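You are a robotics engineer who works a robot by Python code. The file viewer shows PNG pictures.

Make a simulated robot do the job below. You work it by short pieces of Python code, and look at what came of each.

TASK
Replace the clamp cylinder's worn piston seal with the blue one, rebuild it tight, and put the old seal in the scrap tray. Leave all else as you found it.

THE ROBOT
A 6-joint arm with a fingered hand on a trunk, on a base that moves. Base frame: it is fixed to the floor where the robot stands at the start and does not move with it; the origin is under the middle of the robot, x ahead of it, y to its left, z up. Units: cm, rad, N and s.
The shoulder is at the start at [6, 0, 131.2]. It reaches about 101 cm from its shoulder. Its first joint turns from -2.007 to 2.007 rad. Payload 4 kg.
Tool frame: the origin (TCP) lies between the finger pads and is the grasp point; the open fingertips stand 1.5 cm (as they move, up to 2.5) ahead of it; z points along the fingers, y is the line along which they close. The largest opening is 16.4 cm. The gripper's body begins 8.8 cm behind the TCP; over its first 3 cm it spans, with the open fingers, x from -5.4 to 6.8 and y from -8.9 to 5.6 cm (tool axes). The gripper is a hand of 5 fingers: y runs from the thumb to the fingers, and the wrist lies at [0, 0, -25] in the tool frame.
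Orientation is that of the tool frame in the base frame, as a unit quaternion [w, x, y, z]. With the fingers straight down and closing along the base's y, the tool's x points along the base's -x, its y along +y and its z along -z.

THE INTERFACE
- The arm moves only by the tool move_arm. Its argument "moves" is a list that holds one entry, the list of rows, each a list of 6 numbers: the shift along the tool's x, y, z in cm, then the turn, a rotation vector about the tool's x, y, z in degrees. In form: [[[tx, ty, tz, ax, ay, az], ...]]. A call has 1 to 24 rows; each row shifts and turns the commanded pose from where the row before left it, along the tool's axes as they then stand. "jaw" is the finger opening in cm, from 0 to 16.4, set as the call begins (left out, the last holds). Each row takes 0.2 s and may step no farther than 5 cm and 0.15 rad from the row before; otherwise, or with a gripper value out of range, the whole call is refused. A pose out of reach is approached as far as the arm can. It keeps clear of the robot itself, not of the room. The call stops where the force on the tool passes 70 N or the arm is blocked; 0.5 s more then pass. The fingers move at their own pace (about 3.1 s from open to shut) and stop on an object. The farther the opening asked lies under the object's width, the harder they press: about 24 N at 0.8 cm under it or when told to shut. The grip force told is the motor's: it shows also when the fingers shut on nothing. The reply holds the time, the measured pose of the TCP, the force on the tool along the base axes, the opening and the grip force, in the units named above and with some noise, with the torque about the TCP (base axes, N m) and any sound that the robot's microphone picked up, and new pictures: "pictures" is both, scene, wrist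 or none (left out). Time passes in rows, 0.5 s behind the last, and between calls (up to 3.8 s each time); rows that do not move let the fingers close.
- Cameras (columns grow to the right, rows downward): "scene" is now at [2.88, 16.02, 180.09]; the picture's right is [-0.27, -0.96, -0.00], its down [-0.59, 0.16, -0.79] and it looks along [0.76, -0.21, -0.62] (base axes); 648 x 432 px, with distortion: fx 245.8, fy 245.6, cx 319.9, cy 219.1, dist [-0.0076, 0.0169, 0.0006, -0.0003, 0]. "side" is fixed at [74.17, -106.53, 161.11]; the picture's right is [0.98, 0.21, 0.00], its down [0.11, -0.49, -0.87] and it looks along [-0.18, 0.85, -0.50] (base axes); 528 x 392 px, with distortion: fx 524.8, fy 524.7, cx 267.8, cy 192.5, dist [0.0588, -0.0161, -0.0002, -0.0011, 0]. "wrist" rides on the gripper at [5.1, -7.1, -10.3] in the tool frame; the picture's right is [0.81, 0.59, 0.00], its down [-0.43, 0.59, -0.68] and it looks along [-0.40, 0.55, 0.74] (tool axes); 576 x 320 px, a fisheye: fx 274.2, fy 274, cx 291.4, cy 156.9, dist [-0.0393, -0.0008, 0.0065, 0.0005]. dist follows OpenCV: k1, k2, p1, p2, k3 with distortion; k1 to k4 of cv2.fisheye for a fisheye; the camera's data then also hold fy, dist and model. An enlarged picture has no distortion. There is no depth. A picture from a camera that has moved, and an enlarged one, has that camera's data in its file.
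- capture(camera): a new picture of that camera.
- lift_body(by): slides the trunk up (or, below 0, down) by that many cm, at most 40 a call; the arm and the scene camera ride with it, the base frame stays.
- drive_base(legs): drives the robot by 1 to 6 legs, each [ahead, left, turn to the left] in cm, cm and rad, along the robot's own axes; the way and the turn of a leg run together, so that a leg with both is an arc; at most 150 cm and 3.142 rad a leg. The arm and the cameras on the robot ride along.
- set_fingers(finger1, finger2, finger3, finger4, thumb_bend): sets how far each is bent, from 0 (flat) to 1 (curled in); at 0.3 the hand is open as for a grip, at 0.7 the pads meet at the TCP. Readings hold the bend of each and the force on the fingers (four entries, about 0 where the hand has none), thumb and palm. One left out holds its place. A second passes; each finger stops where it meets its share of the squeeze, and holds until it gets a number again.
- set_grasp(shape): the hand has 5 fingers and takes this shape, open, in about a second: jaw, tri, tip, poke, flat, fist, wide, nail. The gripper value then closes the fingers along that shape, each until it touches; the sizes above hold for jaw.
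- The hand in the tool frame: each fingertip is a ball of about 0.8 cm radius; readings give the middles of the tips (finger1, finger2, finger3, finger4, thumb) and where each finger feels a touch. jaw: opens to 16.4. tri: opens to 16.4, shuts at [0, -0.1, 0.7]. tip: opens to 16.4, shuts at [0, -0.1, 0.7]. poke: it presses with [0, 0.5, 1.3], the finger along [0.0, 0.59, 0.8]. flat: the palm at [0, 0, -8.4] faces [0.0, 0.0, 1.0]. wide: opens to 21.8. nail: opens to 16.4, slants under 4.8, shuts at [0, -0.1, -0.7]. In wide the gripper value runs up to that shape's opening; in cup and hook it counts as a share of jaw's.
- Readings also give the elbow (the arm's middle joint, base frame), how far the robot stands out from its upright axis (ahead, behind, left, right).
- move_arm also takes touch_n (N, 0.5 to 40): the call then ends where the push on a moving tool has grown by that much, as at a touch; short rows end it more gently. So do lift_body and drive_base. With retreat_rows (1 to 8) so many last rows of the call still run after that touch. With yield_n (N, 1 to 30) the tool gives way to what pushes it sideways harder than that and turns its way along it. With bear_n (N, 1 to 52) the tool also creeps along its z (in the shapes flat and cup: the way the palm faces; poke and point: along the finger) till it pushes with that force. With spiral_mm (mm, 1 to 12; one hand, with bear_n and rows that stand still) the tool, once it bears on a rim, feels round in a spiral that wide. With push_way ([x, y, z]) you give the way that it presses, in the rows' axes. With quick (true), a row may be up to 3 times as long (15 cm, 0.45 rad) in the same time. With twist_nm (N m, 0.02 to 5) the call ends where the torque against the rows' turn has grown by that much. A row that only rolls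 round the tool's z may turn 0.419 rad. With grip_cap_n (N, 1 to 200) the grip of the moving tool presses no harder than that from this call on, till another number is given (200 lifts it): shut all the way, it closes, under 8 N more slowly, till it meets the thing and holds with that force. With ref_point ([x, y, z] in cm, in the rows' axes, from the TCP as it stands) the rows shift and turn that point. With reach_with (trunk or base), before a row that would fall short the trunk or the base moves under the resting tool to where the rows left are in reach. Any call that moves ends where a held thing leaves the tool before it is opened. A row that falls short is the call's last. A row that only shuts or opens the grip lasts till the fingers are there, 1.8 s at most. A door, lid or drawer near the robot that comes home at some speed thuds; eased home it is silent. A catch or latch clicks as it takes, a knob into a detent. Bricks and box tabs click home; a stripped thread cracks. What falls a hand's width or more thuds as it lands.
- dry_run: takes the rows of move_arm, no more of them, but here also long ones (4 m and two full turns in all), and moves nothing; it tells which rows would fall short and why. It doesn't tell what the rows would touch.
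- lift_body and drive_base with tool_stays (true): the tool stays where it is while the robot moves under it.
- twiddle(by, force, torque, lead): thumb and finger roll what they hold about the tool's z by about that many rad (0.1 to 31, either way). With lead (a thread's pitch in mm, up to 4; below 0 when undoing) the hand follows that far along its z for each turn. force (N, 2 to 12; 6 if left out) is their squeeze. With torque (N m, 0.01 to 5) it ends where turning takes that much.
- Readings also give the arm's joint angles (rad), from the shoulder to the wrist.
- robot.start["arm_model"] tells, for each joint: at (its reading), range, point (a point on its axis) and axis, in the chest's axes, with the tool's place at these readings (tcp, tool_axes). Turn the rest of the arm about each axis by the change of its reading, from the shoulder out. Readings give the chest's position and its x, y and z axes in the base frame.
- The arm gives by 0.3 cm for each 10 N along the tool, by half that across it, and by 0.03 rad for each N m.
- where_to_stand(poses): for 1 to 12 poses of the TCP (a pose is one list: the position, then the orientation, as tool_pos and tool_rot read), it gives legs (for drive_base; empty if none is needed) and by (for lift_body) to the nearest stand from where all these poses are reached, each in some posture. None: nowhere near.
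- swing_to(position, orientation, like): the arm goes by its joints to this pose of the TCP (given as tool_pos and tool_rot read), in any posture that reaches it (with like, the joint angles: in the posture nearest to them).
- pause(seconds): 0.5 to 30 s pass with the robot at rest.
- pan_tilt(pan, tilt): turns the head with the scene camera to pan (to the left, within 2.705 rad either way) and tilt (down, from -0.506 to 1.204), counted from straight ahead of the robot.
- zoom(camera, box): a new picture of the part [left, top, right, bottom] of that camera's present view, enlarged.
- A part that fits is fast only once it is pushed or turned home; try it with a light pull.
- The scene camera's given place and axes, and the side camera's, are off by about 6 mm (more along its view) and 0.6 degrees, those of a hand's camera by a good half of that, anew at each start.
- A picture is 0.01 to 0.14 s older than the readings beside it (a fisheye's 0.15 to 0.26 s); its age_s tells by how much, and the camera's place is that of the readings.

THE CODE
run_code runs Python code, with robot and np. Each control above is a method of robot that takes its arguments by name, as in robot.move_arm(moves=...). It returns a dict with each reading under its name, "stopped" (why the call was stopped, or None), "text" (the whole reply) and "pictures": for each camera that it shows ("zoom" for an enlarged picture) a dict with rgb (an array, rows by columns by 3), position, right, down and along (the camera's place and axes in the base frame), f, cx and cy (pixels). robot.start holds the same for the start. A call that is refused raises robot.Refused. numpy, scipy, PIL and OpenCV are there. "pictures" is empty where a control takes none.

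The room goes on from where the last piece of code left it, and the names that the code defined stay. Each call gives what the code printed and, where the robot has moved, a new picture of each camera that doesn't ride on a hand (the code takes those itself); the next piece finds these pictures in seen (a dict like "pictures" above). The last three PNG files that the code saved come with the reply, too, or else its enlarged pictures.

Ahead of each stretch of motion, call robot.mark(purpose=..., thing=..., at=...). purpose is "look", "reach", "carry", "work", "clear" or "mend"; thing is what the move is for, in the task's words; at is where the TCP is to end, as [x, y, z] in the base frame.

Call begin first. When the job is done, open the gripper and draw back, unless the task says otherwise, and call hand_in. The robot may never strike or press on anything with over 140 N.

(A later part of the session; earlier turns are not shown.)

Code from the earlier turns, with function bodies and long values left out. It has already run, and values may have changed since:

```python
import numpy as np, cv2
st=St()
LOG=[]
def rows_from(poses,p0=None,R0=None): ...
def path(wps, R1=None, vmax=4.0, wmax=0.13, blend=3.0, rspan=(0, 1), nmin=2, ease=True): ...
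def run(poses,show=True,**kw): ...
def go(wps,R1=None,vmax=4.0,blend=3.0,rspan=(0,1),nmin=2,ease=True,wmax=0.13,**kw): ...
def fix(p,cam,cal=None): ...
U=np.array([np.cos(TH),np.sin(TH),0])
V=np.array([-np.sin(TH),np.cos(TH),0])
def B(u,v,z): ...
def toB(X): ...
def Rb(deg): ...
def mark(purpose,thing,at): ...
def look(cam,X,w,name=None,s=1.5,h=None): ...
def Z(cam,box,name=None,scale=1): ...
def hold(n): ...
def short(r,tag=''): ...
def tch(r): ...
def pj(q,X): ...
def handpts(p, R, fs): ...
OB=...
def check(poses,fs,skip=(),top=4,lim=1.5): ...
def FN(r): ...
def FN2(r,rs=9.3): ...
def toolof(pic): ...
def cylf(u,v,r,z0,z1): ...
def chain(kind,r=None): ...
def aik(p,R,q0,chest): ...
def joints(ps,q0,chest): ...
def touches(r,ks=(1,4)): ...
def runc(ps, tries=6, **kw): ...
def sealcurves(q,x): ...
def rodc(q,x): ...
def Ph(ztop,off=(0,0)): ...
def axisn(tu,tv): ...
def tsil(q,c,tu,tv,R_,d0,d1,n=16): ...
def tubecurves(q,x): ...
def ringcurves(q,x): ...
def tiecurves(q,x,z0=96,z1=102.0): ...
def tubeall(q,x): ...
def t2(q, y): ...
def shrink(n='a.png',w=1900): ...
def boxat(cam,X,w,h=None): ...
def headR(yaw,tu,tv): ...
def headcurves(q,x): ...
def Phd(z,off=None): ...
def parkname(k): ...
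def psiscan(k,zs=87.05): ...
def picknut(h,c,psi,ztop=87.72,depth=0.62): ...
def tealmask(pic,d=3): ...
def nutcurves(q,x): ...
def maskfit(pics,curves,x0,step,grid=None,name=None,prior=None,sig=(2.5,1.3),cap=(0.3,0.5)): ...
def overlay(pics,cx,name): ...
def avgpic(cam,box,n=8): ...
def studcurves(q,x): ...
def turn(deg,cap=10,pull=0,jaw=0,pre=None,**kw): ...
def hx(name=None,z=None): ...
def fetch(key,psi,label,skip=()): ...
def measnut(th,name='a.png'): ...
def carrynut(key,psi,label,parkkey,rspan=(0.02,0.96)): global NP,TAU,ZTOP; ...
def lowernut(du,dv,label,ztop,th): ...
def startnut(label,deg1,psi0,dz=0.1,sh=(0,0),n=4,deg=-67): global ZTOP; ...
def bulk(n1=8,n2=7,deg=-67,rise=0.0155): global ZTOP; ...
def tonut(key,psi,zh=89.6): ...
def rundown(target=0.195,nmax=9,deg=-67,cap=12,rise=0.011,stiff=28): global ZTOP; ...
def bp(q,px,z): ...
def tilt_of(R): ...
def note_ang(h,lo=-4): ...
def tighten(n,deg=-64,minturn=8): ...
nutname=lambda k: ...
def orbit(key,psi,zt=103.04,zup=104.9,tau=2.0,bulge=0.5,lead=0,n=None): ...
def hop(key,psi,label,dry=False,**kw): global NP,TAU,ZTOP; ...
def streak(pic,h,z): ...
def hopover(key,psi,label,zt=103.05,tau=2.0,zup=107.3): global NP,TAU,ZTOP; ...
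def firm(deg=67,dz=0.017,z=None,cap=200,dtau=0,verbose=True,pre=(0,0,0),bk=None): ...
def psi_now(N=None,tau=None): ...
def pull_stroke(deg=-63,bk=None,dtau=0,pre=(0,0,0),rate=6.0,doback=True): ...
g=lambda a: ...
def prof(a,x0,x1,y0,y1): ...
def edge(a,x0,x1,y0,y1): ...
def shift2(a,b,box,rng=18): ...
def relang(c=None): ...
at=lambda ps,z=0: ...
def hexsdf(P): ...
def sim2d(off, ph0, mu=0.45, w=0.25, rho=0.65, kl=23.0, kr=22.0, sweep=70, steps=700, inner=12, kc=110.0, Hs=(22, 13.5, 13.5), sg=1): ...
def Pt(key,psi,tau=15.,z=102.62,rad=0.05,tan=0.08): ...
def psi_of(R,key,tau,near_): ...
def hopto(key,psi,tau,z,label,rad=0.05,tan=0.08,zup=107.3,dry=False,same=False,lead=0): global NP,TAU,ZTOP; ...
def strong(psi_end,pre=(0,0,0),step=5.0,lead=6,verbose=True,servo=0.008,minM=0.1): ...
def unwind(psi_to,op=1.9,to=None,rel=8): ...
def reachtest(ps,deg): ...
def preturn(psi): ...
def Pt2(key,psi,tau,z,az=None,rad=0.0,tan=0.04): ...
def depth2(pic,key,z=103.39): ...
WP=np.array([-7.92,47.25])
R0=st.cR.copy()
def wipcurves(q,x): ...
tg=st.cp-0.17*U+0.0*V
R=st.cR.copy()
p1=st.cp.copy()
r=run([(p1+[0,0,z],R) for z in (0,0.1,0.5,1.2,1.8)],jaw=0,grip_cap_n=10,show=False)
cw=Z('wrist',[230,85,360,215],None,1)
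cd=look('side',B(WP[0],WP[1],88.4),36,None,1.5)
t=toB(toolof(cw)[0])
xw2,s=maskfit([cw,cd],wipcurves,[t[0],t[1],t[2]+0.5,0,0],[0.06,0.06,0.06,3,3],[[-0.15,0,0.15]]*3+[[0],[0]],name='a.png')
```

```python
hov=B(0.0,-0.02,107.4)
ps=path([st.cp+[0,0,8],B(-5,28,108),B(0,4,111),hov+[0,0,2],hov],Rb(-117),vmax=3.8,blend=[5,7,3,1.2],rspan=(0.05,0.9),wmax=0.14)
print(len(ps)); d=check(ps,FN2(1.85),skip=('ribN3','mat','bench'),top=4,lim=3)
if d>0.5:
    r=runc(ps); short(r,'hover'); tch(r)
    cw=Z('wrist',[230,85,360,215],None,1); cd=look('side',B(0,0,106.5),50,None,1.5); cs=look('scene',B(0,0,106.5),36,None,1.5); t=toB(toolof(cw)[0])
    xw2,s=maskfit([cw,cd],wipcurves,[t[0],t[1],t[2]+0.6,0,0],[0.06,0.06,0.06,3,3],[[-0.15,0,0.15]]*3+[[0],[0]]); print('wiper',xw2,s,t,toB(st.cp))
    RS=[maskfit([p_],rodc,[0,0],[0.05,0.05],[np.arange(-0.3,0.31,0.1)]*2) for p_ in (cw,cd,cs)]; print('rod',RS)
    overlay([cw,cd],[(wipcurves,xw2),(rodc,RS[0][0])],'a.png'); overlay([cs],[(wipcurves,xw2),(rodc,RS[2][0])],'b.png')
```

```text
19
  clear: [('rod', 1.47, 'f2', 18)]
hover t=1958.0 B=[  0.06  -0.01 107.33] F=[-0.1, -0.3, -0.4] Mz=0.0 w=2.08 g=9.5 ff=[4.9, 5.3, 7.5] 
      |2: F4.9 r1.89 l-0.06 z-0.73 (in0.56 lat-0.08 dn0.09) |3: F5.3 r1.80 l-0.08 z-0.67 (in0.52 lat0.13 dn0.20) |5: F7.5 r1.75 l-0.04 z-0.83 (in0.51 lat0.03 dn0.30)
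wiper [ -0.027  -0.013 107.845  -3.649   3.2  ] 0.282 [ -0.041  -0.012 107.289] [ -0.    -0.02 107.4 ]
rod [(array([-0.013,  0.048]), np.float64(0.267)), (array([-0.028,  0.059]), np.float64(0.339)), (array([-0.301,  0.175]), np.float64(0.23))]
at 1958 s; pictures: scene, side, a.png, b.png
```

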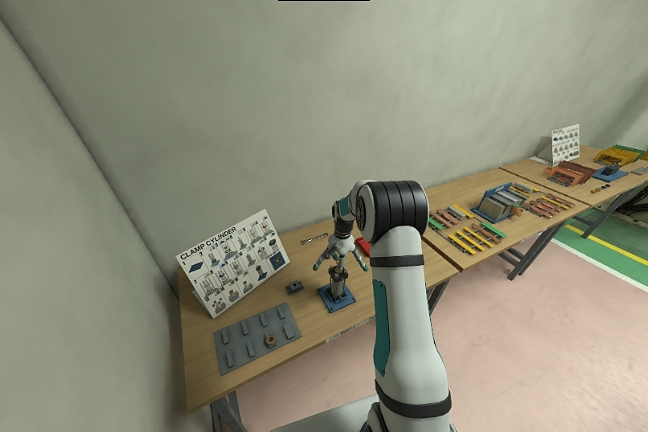

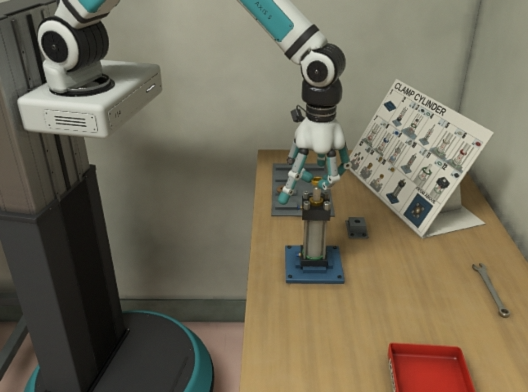

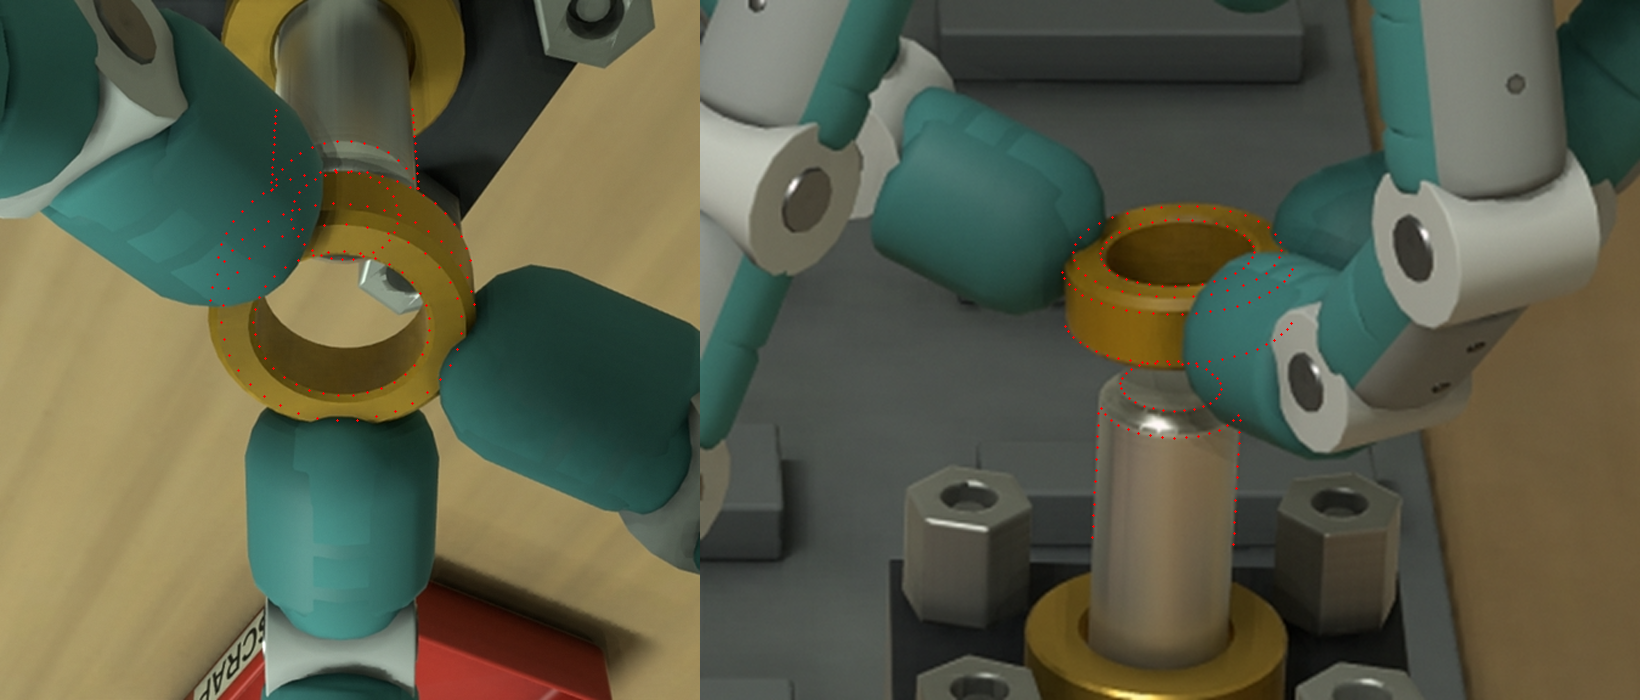

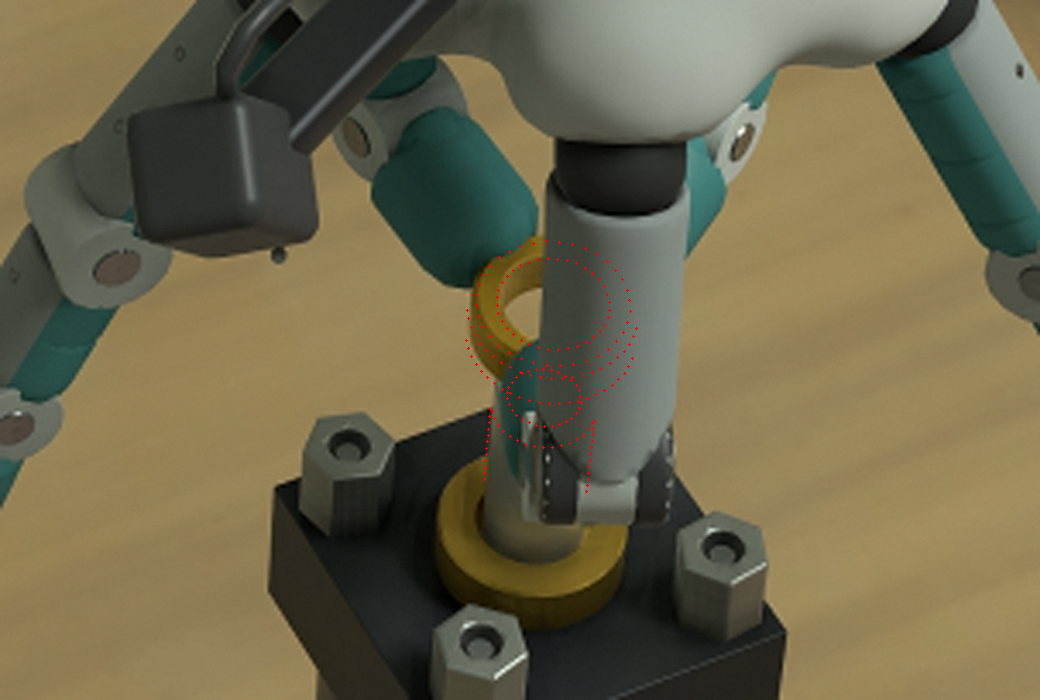

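```python
p1=st.cp-0.04*U+0.08*V; R=st.cR.copy()
zs=[106.9,106.5,106.2,105.9,105.6,105.2,104.8,104.4,104.0,103.7,103.5]
mark('carry','yellow wiper down the rod',[p1[0],p1[1],103.5])
r=run([(np.array([p1[0],p1[1],z]),R) for z in zs],touch_n=4,show=False); short(r,'down'); tch(r)
def wipfit(name='a.png'):
    cw=Z('wrist',[230,85,360,215],None,1); t=toB(toolof(cw)[0]); cd=look('side',B(0,0,t[2]),50,None,1.5)
    x,s=maskfit([cw,cd],wipcurves,[t[0],t[1],t[2]+0.55,0,0],[0.06,0.06,0.06,3,3],[[-0.15,0,0.15]]*2+[[-0.3,-0.15,0,0.15],[0],[0]],name=name); print('wiper',x,s,'tcp',t); return x
x=wipfit()
```

```text
down t=1960.1 B=[ -0.09   0.09 105.2 ] F=[0.2, 0.1, -1.6] Mz=0.01 w=2.08 g=9.7 ff=[4.0, 4.6, 7.1] stopped in row 8: the force on the tool changed by as much as was asked; the commanded pose now lies on the row's line, as far along as the tool got
      |2: F4.0 r1.71 l0.10 z-0.75 (in0.39 lat-0.12 dn0.19) |3: F4.6 r1.83 l0.05 z-0.74 (in0.53 lat0.07 dn0.23) |5: F7.1 r1.75 l-0.04 z-0.83 (in0.58 lat-0.05 dn0.57)
wiper [ -0.195  -0.148 105.807  -9.858  -1.846] 0.233 tcp [ -0.126  -0.096 105.151]
at 1960 s; pictures: scene, side, a.png
```

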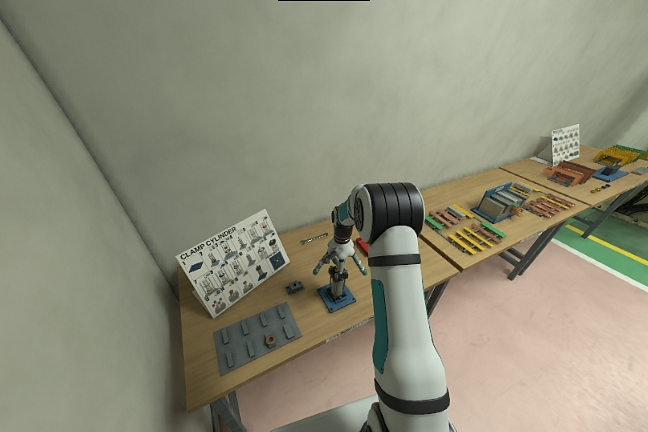

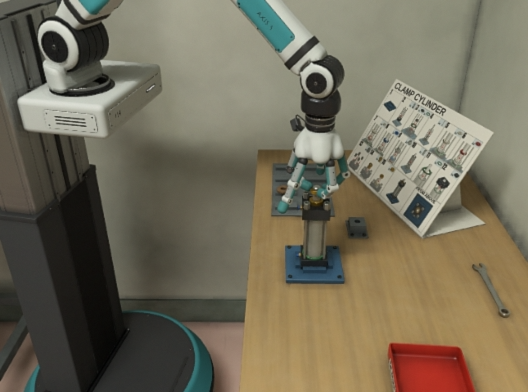

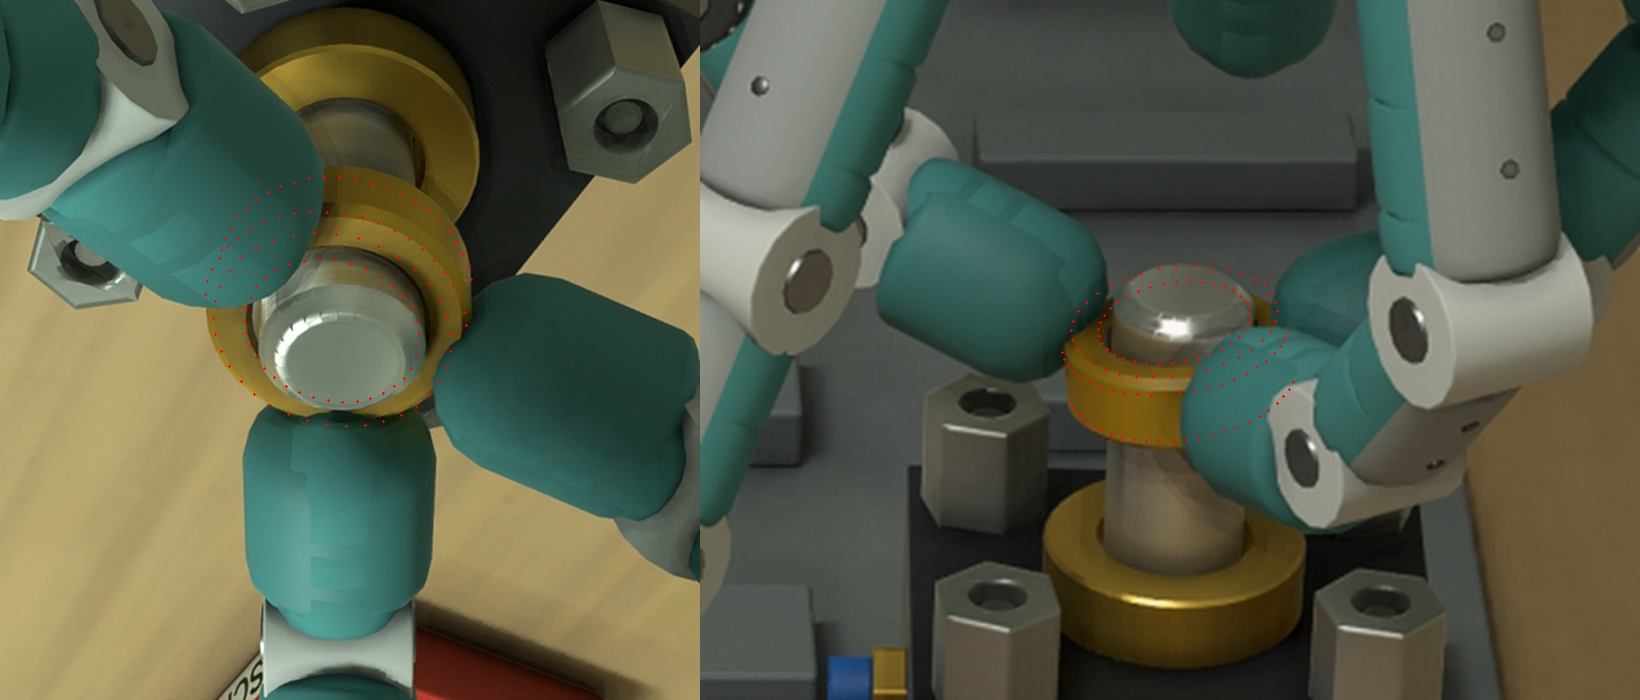

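```python
import inspect
x=wipfit('a.png')
look('side',B(0,0,104.5),70,'b.png',1.5)
look('scene',B(0,0,104.5),50,'c.png',1.5)
print(toB(st.cp), st.r['grip_width'], st.r['bend'], st.r['finger forces'])
```

```text
wiper [ -0.173  -0.184 105.795 -11.195   1.176] 0.233 tcp [ -0.126  -0.096 105.151]
[ -0.088   0.089 105.2  ] 2.08 [0.24, 0.71, 0.71, 0.19, 0.59] [0.1, 4.0, 4.6, 0.0, 7.1, 0.0]
at 1960 s; pictures: a.png, b.png, c.png
```

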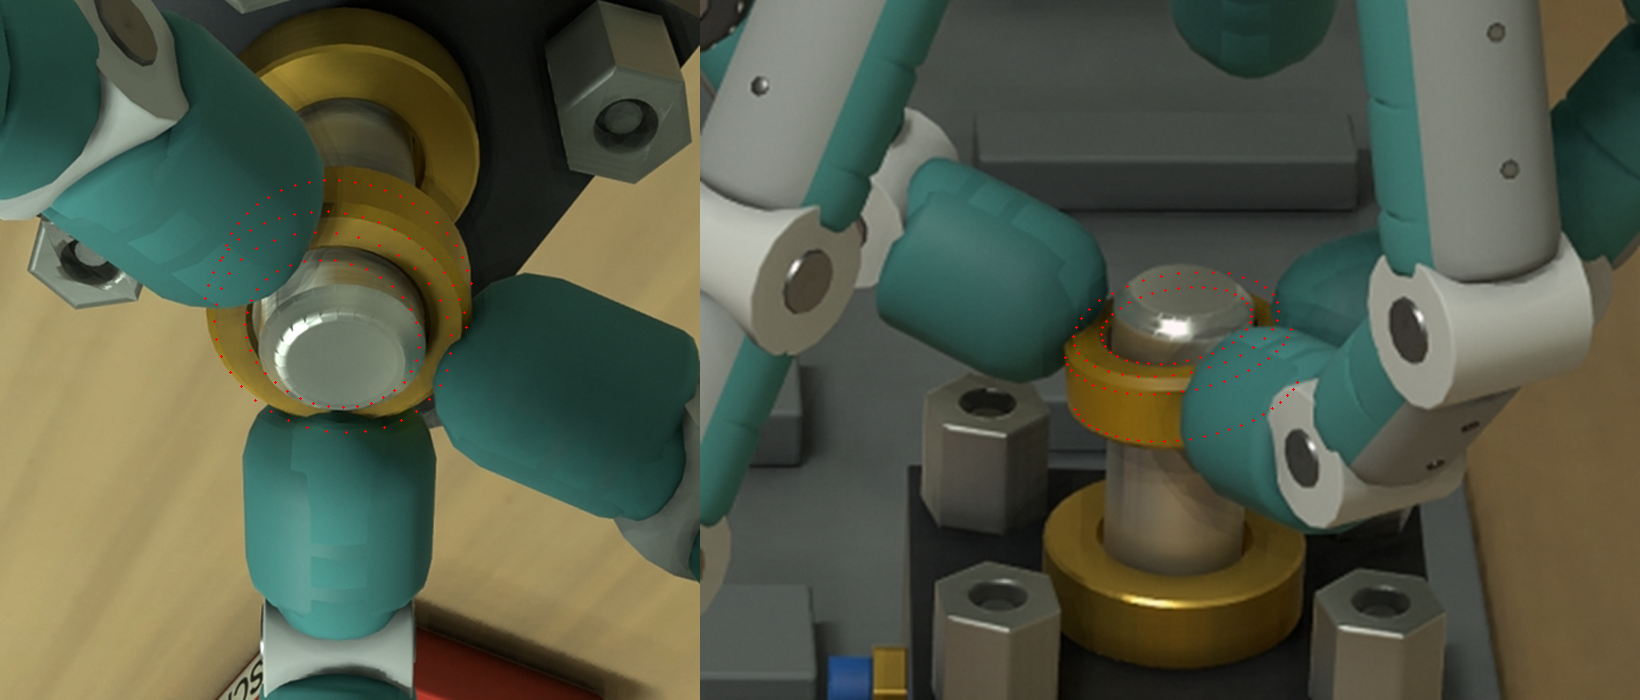

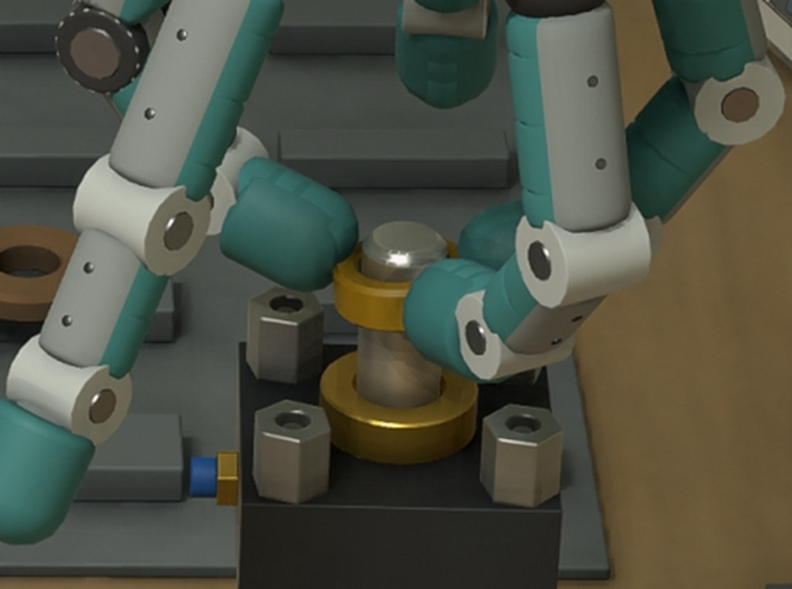

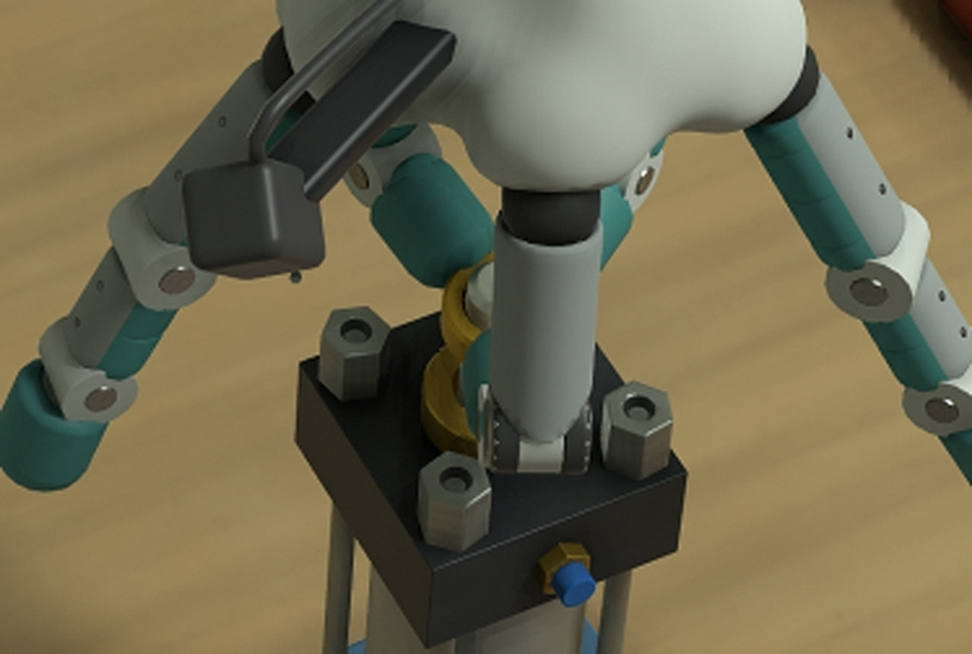

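```python
R=Rb(-117); st.cR=R
tgt=B(-0.06,0.08,103.55)
mark('carry','yellow wiper',tgt)
r=go([tgt],R,vmax=0.4,touch_n=8,show=False); short(r); touches(r,ks=(1,2,4))
x=wipfit('a.png')
```

```text
t=1961.9 B=[ -0.19  -0.02 103.6 ] F=[-0.1, 0.0, 2.6] Mz=0.02 w=2.09 g=9.5 ff=[5.5, 5.2, 10.0] 
     |2: F5.5 tip[  1.71   0.28 104.41] c[  1.06   0.25 104.21] |3: F5.2 tip[  0.62  -1.61 104.46] c[  0.33  -1.18 104.18] |5: F10.0 tip[ -1.77   0.74 104.43] c[ -1.31   0.4  103.91]
wiper [ -0.148   0.101 104.151  -7.219   4.854] 0.238 tcp [ -0.119   0.017 103.476]
at 1962 s; pictures: scene, side, a.png
```

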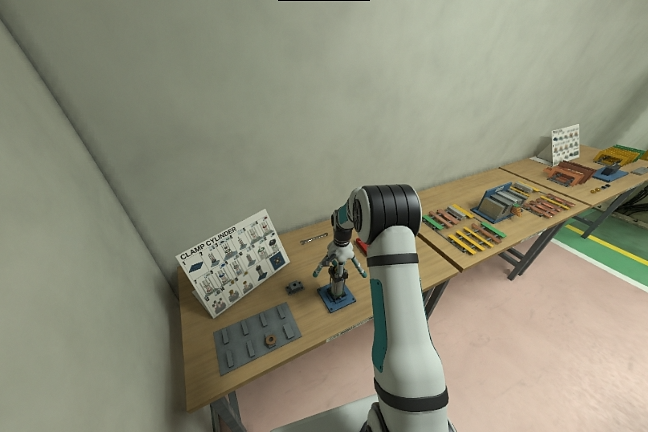

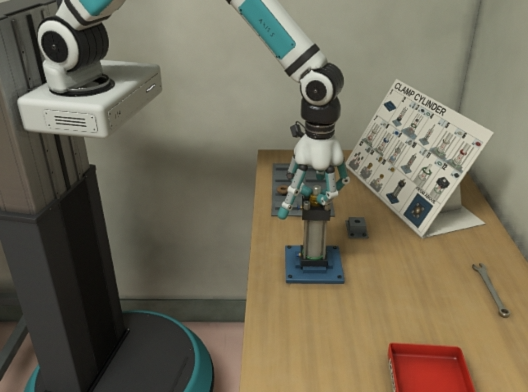

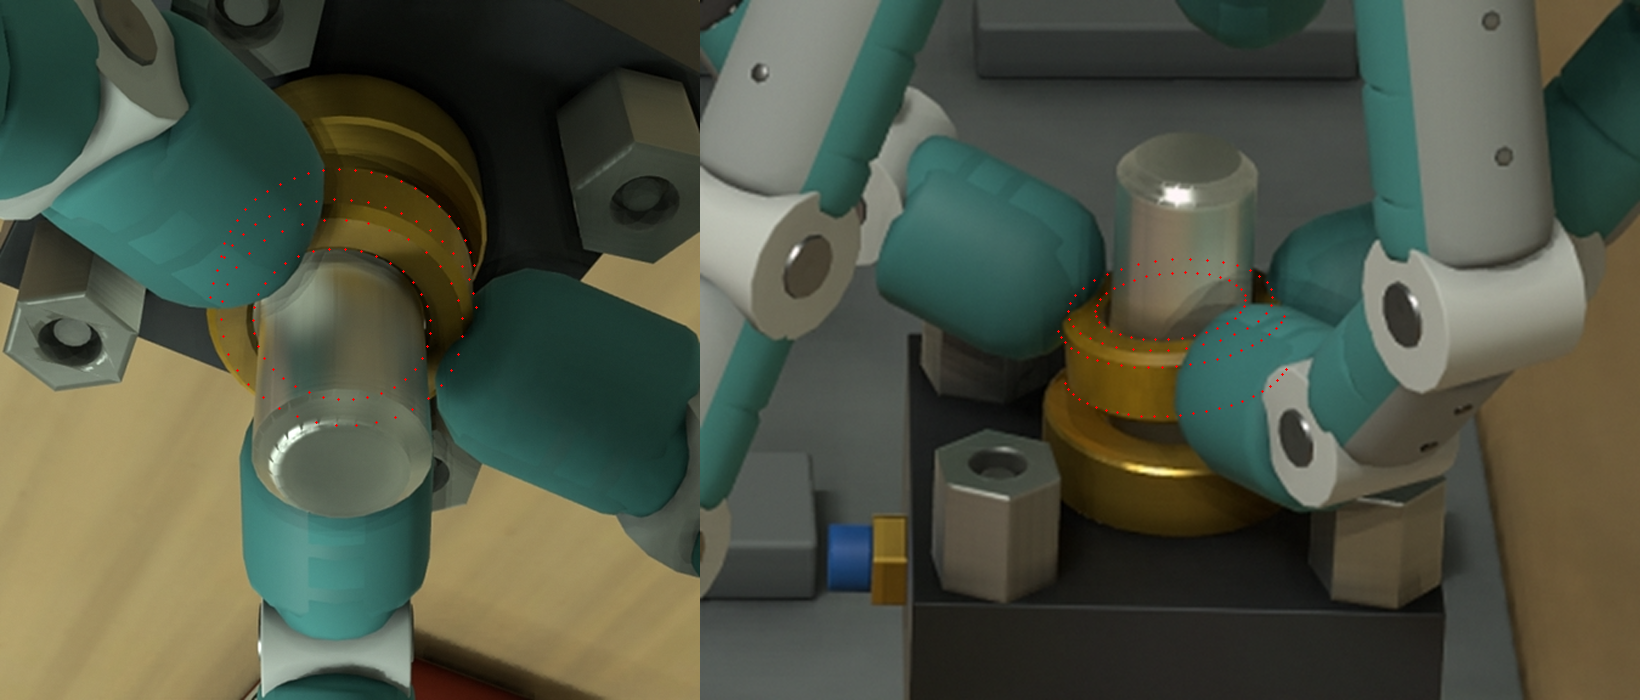

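```python
R=Rb(-117)
tgt=B(-0.02,0.08,104.15)
mark('work','yellow wiper',tgt)
r=run(hold(2)+[(B(-0.04,0.08,103.85),R),(tgt,R)],jaw=2.9,show=False); short(r); touches(r,ks=(1,2,4))
cw=Z('wrist',[230,85,360,215],None,1); cd=look('side',B(0,0,103.8),50,None,1.5)
x,s=maskfit([cw,cd],wipcurves,[0,0.05,103.8,0,0],[0.06,0.06,0.06,3,3],[[-0.15,0,0.15]]*2+[[-0.15,0,0.15,0.3],[0],[0]],name='a.png'); print(x,s)
```

```text
t=1964.0 B=[ -0.05   0.   104.23] F=[0.7, -0.7, 0.4] Mz=-0.01 w=2.9 g=0.0 ff=[0.1, 0.0, 0.0] 
[ -0.01    0.308 103.553   3.217   1.318] 0.242
at 1964 s; pictures: scene, side, a.png
```

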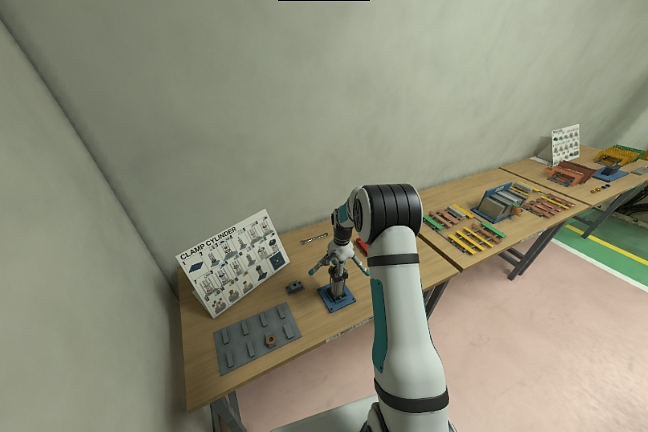

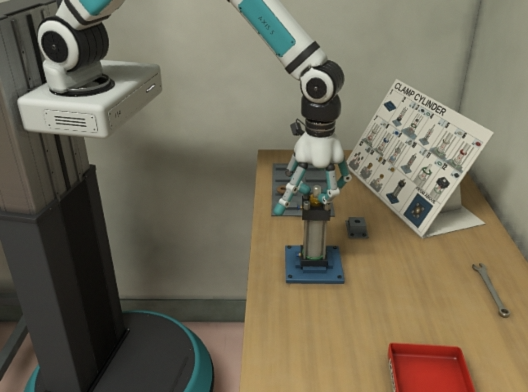

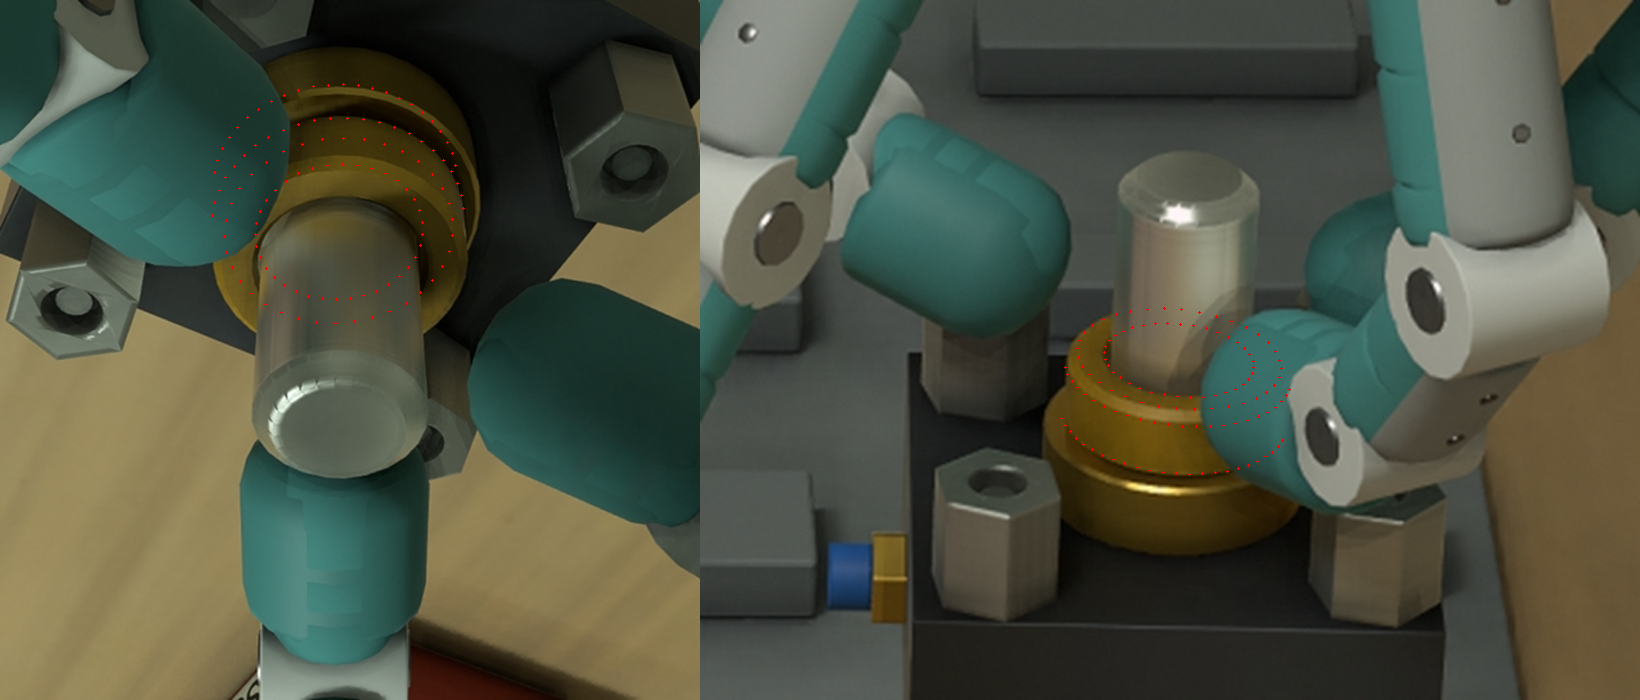

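```python
R=Rb(-117)
mark('work','yellow wiper',B(-0.02,0.08,103.5))
r=run(hold(2),jaw=1.75,grip_cap_n=10,show=False); short(r); touches(r,ks=(1,2,4))
r=go([B(-0.02,0.08,103.2)],R,vmax=0.2,touch_n=16,show=False); short(r); touches(r,ks=(1,2,4))
cw=Z('wrist',[230,85,360,215],'a.png',1); cd=look('side',B(0,0,103.8),50,'b.png',1.5)
```

```text
t=1965.5 B=[ -0.04   0.02 104.26] F=[0.0, -1.1, 0.6] Mz=-0.02 w=1.79 g=3.8 ff=[1.4, 1.3, 1.8] 
     |2: F1.4 tip[  1.41   0.23 105.24] c[  0.69   0.17 105.22] |3: F1.3 tip[  0.61  -1.3  105.13] c[  0.32  -0.72 105.15] |5: F1.8 tip[ -1.29   0.66 105.34] c[ -0.85   0.38 105.21]
 t=1967.6 B=[  0.24  -0.06 103.81] F=[-0.3, -0.2, 11.3] Mz=-0.03 w=1.8 g=2.3 ff=[4.1, 2.5, 5.5]  heard: snap
     |2: F4.1 tip[  1.69   0.15 104.79] c[  1.26   0.03 104.08] |3: F2.5 tip[  0.85  -1.42 104.75] c[  0.64  -0.98 103.97] |5: F5.5 tip[ -1.19   0.73 104.71] c[ -0.68   0.39 104.06]
at 1968 s; pictures: scene, side, a.png, b.png
```

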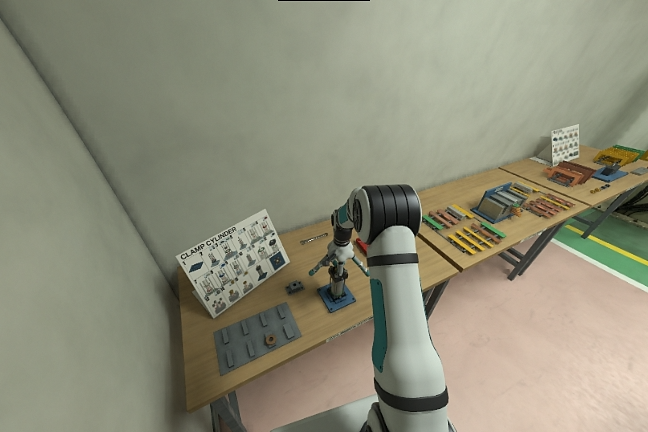

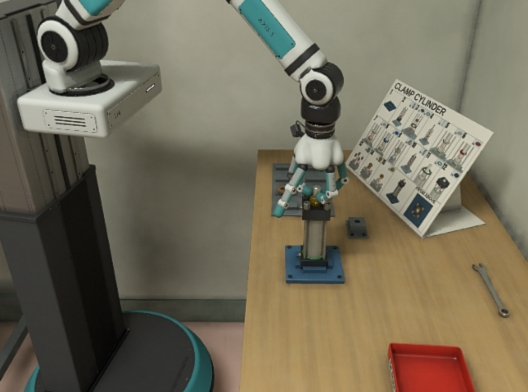

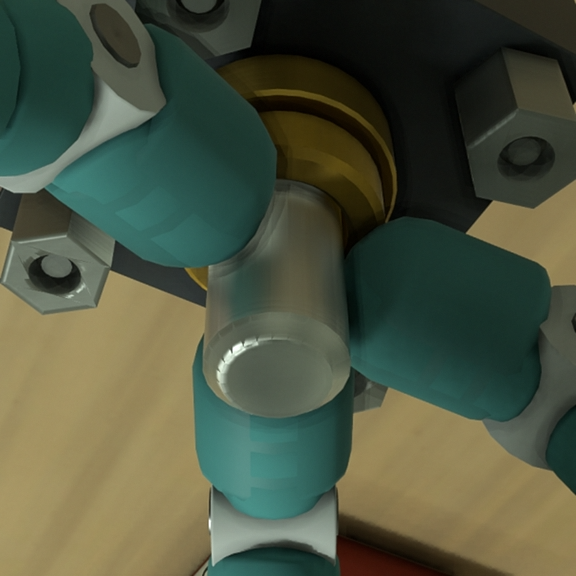

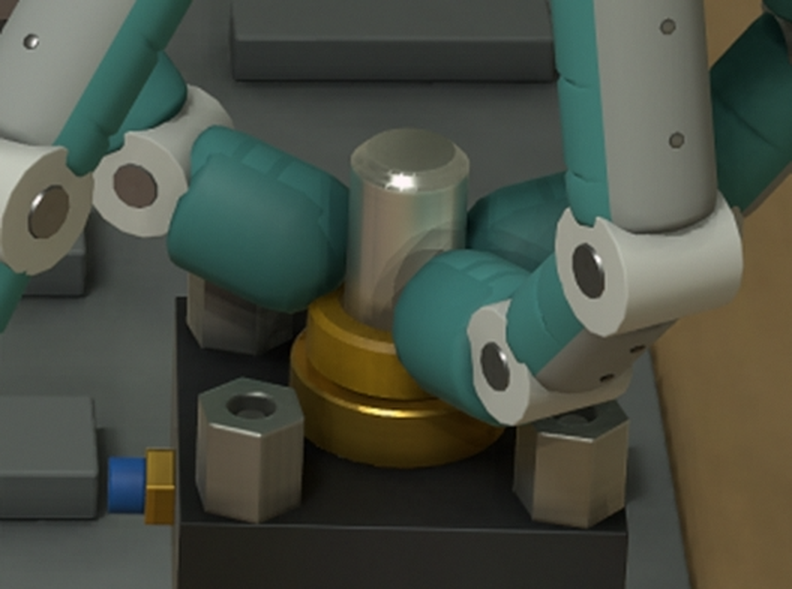

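```python
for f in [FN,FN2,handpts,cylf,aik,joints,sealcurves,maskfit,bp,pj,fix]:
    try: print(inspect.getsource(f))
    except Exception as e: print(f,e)
print(list(OB.keys()))
print(st.r['text'])
seenw={}
for L in LOG:
    if 'fingertips' in L and 2.5<L['grip_width']<6.5:
        k=round(L['grip_width'],1)
        b=L['bend']
        if b[0]<0.3 and b[3]<0.3 and b[1]>0.4 and b[2]>0.4: seenw[k]=(L['time_s'],L['fingertips'],b)
for k in sorted(seenw): print(k,seenw[k])
```

```text
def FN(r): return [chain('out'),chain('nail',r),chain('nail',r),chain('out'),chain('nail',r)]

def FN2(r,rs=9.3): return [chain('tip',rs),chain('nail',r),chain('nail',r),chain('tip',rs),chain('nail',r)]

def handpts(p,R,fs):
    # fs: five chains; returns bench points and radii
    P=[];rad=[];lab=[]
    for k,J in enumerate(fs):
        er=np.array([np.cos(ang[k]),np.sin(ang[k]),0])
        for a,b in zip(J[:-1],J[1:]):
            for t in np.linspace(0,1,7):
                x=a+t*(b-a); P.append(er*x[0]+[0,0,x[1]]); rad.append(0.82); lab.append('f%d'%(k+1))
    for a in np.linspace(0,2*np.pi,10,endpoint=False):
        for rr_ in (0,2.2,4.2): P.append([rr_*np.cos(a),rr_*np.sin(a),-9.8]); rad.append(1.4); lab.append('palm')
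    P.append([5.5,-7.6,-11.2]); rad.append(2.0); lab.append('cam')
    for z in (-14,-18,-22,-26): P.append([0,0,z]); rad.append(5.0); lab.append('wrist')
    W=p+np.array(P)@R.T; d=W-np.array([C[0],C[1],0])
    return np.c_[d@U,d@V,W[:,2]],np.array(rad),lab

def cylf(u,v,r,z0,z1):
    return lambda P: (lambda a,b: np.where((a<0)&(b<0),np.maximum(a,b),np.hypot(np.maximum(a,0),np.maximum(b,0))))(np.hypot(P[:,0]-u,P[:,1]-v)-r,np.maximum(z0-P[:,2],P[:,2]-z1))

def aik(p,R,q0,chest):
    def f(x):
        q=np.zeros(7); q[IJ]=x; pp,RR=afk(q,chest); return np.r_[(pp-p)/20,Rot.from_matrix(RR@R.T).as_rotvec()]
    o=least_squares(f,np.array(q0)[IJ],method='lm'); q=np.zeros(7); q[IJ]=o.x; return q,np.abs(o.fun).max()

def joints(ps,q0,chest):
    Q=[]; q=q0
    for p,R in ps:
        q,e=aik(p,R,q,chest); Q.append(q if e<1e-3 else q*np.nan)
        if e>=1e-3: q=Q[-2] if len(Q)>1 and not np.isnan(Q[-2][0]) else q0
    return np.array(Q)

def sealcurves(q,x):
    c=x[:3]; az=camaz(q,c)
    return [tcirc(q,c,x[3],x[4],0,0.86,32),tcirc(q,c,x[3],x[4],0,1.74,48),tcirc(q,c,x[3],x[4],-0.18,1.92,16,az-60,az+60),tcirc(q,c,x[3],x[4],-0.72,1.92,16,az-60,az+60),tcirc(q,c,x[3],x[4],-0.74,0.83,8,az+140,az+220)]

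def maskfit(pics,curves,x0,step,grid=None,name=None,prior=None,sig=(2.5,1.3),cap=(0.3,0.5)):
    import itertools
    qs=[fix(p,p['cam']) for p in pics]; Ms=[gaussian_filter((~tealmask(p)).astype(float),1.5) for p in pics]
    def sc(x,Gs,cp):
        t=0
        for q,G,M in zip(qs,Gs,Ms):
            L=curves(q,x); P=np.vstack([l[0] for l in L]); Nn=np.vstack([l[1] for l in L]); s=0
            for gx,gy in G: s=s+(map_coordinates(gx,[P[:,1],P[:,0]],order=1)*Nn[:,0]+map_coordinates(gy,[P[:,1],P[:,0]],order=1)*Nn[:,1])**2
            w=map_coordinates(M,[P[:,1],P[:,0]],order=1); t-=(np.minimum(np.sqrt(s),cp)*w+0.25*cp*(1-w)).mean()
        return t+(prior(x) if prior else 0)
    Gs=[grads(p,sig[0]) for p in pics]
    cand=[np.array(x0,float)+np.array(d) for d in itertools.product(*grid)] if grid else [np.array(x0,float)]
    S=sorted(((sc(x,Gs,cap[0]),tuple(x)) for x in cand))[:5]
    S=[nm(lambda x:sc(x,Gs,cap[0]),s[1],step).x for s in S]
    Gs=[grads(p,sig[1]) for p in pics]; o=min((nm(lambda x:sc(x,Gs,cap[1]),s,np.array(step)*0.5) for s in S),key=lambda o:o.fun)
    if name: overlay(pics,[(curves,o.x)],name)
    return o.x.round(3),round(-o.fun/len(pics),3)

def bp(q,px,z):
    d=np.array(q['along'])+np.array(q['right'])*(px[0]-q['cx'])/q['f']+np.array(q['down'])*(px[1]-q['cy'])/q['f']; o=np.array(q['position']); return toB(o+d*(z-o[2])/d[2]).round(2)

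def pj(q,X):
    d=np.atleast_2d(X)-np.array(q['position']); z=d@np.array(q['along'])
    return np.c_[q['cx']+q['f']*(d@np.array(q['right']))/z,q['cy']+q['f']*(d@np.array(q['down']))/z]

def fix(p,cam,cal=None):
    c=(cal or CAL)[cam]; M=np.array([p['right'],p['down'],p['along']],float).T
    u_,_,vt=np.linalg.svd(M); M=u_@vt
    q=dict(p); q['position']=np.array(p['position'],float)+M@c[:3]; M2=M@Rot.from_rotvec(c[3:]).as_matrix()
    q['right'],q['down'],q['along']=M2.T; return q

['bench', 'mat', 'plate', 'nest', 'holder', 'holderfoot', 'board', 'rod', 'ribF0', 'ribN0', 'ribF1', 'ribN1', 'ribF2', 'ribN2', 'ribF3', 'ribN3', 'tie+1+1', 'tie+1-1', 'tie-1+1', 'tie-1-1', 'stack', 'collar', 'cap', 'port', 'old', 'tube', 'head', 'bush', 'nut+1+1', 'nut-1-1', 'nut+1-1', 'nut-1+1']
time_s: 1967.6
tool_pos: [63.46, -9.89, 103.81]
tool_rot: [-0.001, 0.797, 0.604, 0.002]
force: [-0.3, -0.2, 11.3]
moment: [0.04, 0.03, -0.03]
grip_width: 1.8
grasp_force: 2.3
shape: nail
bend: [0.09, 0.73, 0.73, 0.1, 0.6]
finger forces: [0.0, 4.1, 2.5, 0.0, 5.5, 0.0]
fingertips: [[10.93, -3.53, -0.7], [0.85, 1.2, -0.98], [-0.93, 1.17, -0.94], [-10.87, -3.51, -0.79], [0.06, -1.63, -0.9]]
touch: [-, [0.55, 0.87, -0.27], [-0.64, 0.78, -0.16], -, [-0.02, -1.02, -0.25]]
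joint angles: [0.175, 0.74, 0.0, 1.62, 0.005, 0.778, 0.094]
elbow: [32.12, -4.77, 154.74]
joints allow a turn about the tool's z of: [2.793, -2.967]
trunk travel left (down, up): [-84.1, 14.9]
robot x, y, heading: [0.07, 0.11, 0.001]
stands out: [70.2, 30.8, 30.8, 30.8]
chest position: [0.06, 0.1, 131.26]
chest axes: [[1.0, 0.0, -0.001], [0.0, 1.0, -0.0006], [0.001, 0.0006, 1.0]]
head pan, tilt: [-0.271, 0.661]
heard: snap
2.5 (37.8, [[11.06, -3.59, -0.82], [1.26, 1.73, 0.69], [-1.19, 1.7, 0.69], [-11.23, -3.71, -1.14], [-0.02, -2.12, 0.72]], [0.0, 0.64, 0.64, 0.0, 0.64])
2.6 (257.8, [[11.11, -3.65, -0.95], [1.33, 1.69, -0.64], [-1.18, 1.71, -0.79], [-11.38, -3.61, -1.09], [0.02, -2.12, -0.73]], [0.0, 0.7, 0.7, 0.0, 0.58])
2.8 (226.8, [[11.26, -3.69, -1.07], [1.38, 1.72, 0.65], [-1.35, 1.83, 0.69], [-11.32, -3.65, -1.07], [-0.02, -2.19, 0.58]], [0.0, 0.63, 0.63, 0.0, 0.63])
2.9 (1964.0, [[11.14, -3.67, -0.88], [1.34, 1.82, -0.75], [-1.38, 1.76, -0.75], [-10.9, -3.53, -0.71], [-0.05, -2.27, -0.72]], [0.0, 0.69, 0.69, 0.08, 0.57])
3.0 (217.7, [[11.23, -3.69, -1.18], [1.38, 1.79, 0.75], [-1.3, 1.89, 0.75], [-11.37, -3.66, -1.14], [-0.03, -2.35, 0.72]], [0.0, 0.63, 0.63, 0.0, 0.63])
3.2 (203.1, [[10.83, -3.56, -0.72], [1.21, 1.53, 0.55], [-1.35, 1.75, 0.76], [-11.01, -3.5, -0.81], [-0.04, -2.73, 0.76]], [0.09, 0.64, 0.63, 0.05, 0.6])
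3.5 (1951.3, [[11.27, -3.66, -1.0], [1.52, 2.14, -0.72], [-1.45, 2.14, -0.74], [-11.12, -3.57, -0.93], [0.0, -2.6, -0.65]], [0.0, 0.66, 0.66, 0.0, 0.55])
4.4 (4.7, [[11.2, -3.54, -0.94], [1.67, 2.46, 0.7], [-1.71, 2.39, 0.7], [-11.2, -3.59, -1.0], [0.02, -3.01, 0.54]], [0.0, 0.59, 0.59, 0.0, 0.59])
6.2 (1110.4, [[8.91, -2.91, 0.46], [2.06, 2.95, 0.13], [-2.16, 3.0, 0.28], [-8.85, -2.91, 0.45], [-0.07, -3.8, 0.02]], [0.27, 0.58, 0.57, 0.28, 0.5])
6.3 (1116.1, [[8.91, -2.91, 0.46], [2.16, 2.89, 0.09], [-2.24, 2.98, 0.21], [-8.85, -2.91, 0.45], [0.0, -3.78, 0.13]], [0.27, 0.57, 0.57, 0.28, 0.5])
at 1968 s; pictures: none, as the robot has not moved
```

```python
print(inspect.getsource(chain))
for n in ['ribN0','ribN1','ribN2','ribN3','ribF0','ribF1','ribF2','ribF3','old']:
    f=OB[n]; print(n,[c.cell_contents for c in f.__closure__], f.__code__.co_freevars)
R0=Rb(-117); st.cR=R0; st.cp=B(-0.02,0.08,103.6)
ps=path([B(-0.02,0.08,108.6),B(-3.5,17,108.6),B(-6.75,32.4,95),B(-6.75,32.4,90.0)],Rb(-180),vmax=4.0,blend=[1.8,9,4],rspan=(0.12,0.9))
print(len(ps)); 
check(ps[3:],FN(3.2),top=6,lim=3)
check([(B(-6.75,32.4,z),Rb(-180)) for z in (87,86.5,86.2,86.0)],FN(3.2),top=8,lim=1.5)
check([(B(-6.75,32.4,z),Rb(-180)) for z in (86.1,)],FN(2.7),top=8,lim=1.5)
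print(robot.dry_run(moves=[rows_from(ps)])['text'])
for p,R in ps: print(toB(p).round(1),end=' ')
```

```text
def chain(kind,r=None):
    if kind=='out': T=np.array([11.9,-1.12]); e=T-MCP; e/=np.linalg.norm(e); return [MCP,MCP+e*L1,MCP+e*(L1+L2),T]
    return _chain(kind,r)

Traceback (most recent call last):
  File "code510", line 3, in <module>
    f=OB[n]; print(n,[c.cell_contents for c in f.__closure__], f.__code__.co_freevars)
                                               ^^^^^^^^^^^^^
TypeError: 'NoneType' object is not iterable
at 1968 s; pictures: none, as the robot has not moved
```

```python
for n in ['ribN0','ribN1','ribN2','ribN3','ribF0','ribF1','ribF2','ribF3','old']:
    f=OB[n]
    g=np.array([[u,v,86.1 if n!='old' else 86.6] for u in np.arange(-14,12,0.1) for v in np.arange(10,55,0.1)]); m=f(g)<=0; print(n,g[m].min(0).round(1),g[m].max(0).round(1))
R0=Rb(-117); st.cR=R0; st.cp=B(-0.02,0.08,103.6)
ps=path([B(-0.02,0.08,108.6),B(-3.5,17,108.6),B(-6.75,32.4,95),B(-6.75,32.4,90.0)],Rb(-180),vmax=4.0,blend=[1.8,9,4],rspan=(0.12,0.9))
print(len(ps)); 
check(ps[3:],FN(3.2),top=6,lim=3)
check([(B(-6.75,32.4,z),Rb(-180)) for z in (87,86.5,86.2,86.0)],FN(3.2),top=8,lim=1.5)
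check([(B(-6.75,32.4,z),Rb(-180)) for z in (86.1,)],FN(2.7),top=8,lim=1.5)
print(robot.dry_run(moves=[rows_from(ps)])['text'])
for p,R in ps: print(toB(p).round(1),end=' ')
```

```text
ribN0 [-8.9 23.8 86.1] [-3.  26.2 86.1]
ribN1 [-8.9 31.3 86.1] [-3.  33.7 86.1]
ribN2 [-8.9 39.3 86.1] [-3.  40.7 86.1]
ribN3 [-8.9 46.9 86.1] [-3.  48.3 86.1]
ribF0 [ 0.1 24.3 86.1] [ 6.  25.7 86.1]
ribF1 [ 0.1 31.8 86.1] [ 6.  33.2 86.1]
ribF2 [ 0.1 39.3 86.1] [ 6.  40.7 86.1]
ribF3 [ 0.1 46.9 86.1] [ 6.  48.3 86.1]
old [-8.5 30.5 86.6] [-4.7 34.3 86.6]
14
  clear: [('rod', 2.8, 'f3', 0)]
  clear: [('old', 0.37, 'f2', 2), ('ribN1', 0.72, 'f2', 3), ('mat', 0.86, 'f2', 3), ('bench', 1.03, 'f2', 3), ('ribN2', 1.03, 'f5', 3), ('ribN0', 1.3, 'f2', 3)]
  clear: [('old', -0.13, 'f2', 0), ('ribN1', 0.4, 'f2', 0), ('mat', 0.96, 'f2', 0), ('bench', 1.13, 'f2', 0), ('ribN2', 1.49, 'f5', 0)]
every row is in reach
fingertips at the last pose, as now bent (base frame): [[60.2, 26.2, 90.5], [51.4, 19.6, 90.7], [49.7, 19.3, 90.7], [39.0, 22.0, 90.5], [50.0, 22.2, 90.7]]
[ -0.    0.1 104.4] [ -0.    0.1 106.8] [ -0.6   2.9 108.6] [ -1.4   6.8 108.6] [ -2.2  10.7 108.5] [ -3.   14.5 107.8] [ -3.7  18.1 106.4] [ -4.5  21.5 104.4] [ -5.1  24.5 101.9] [-5.7 27.5 99.3] [-6.3 30.4 96.7] [-6.7 32.2 93.2] [-6.8 32.4 90.8] [-6.8 32.4 90. ]
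at 1968 s; pictures: scene, side
```

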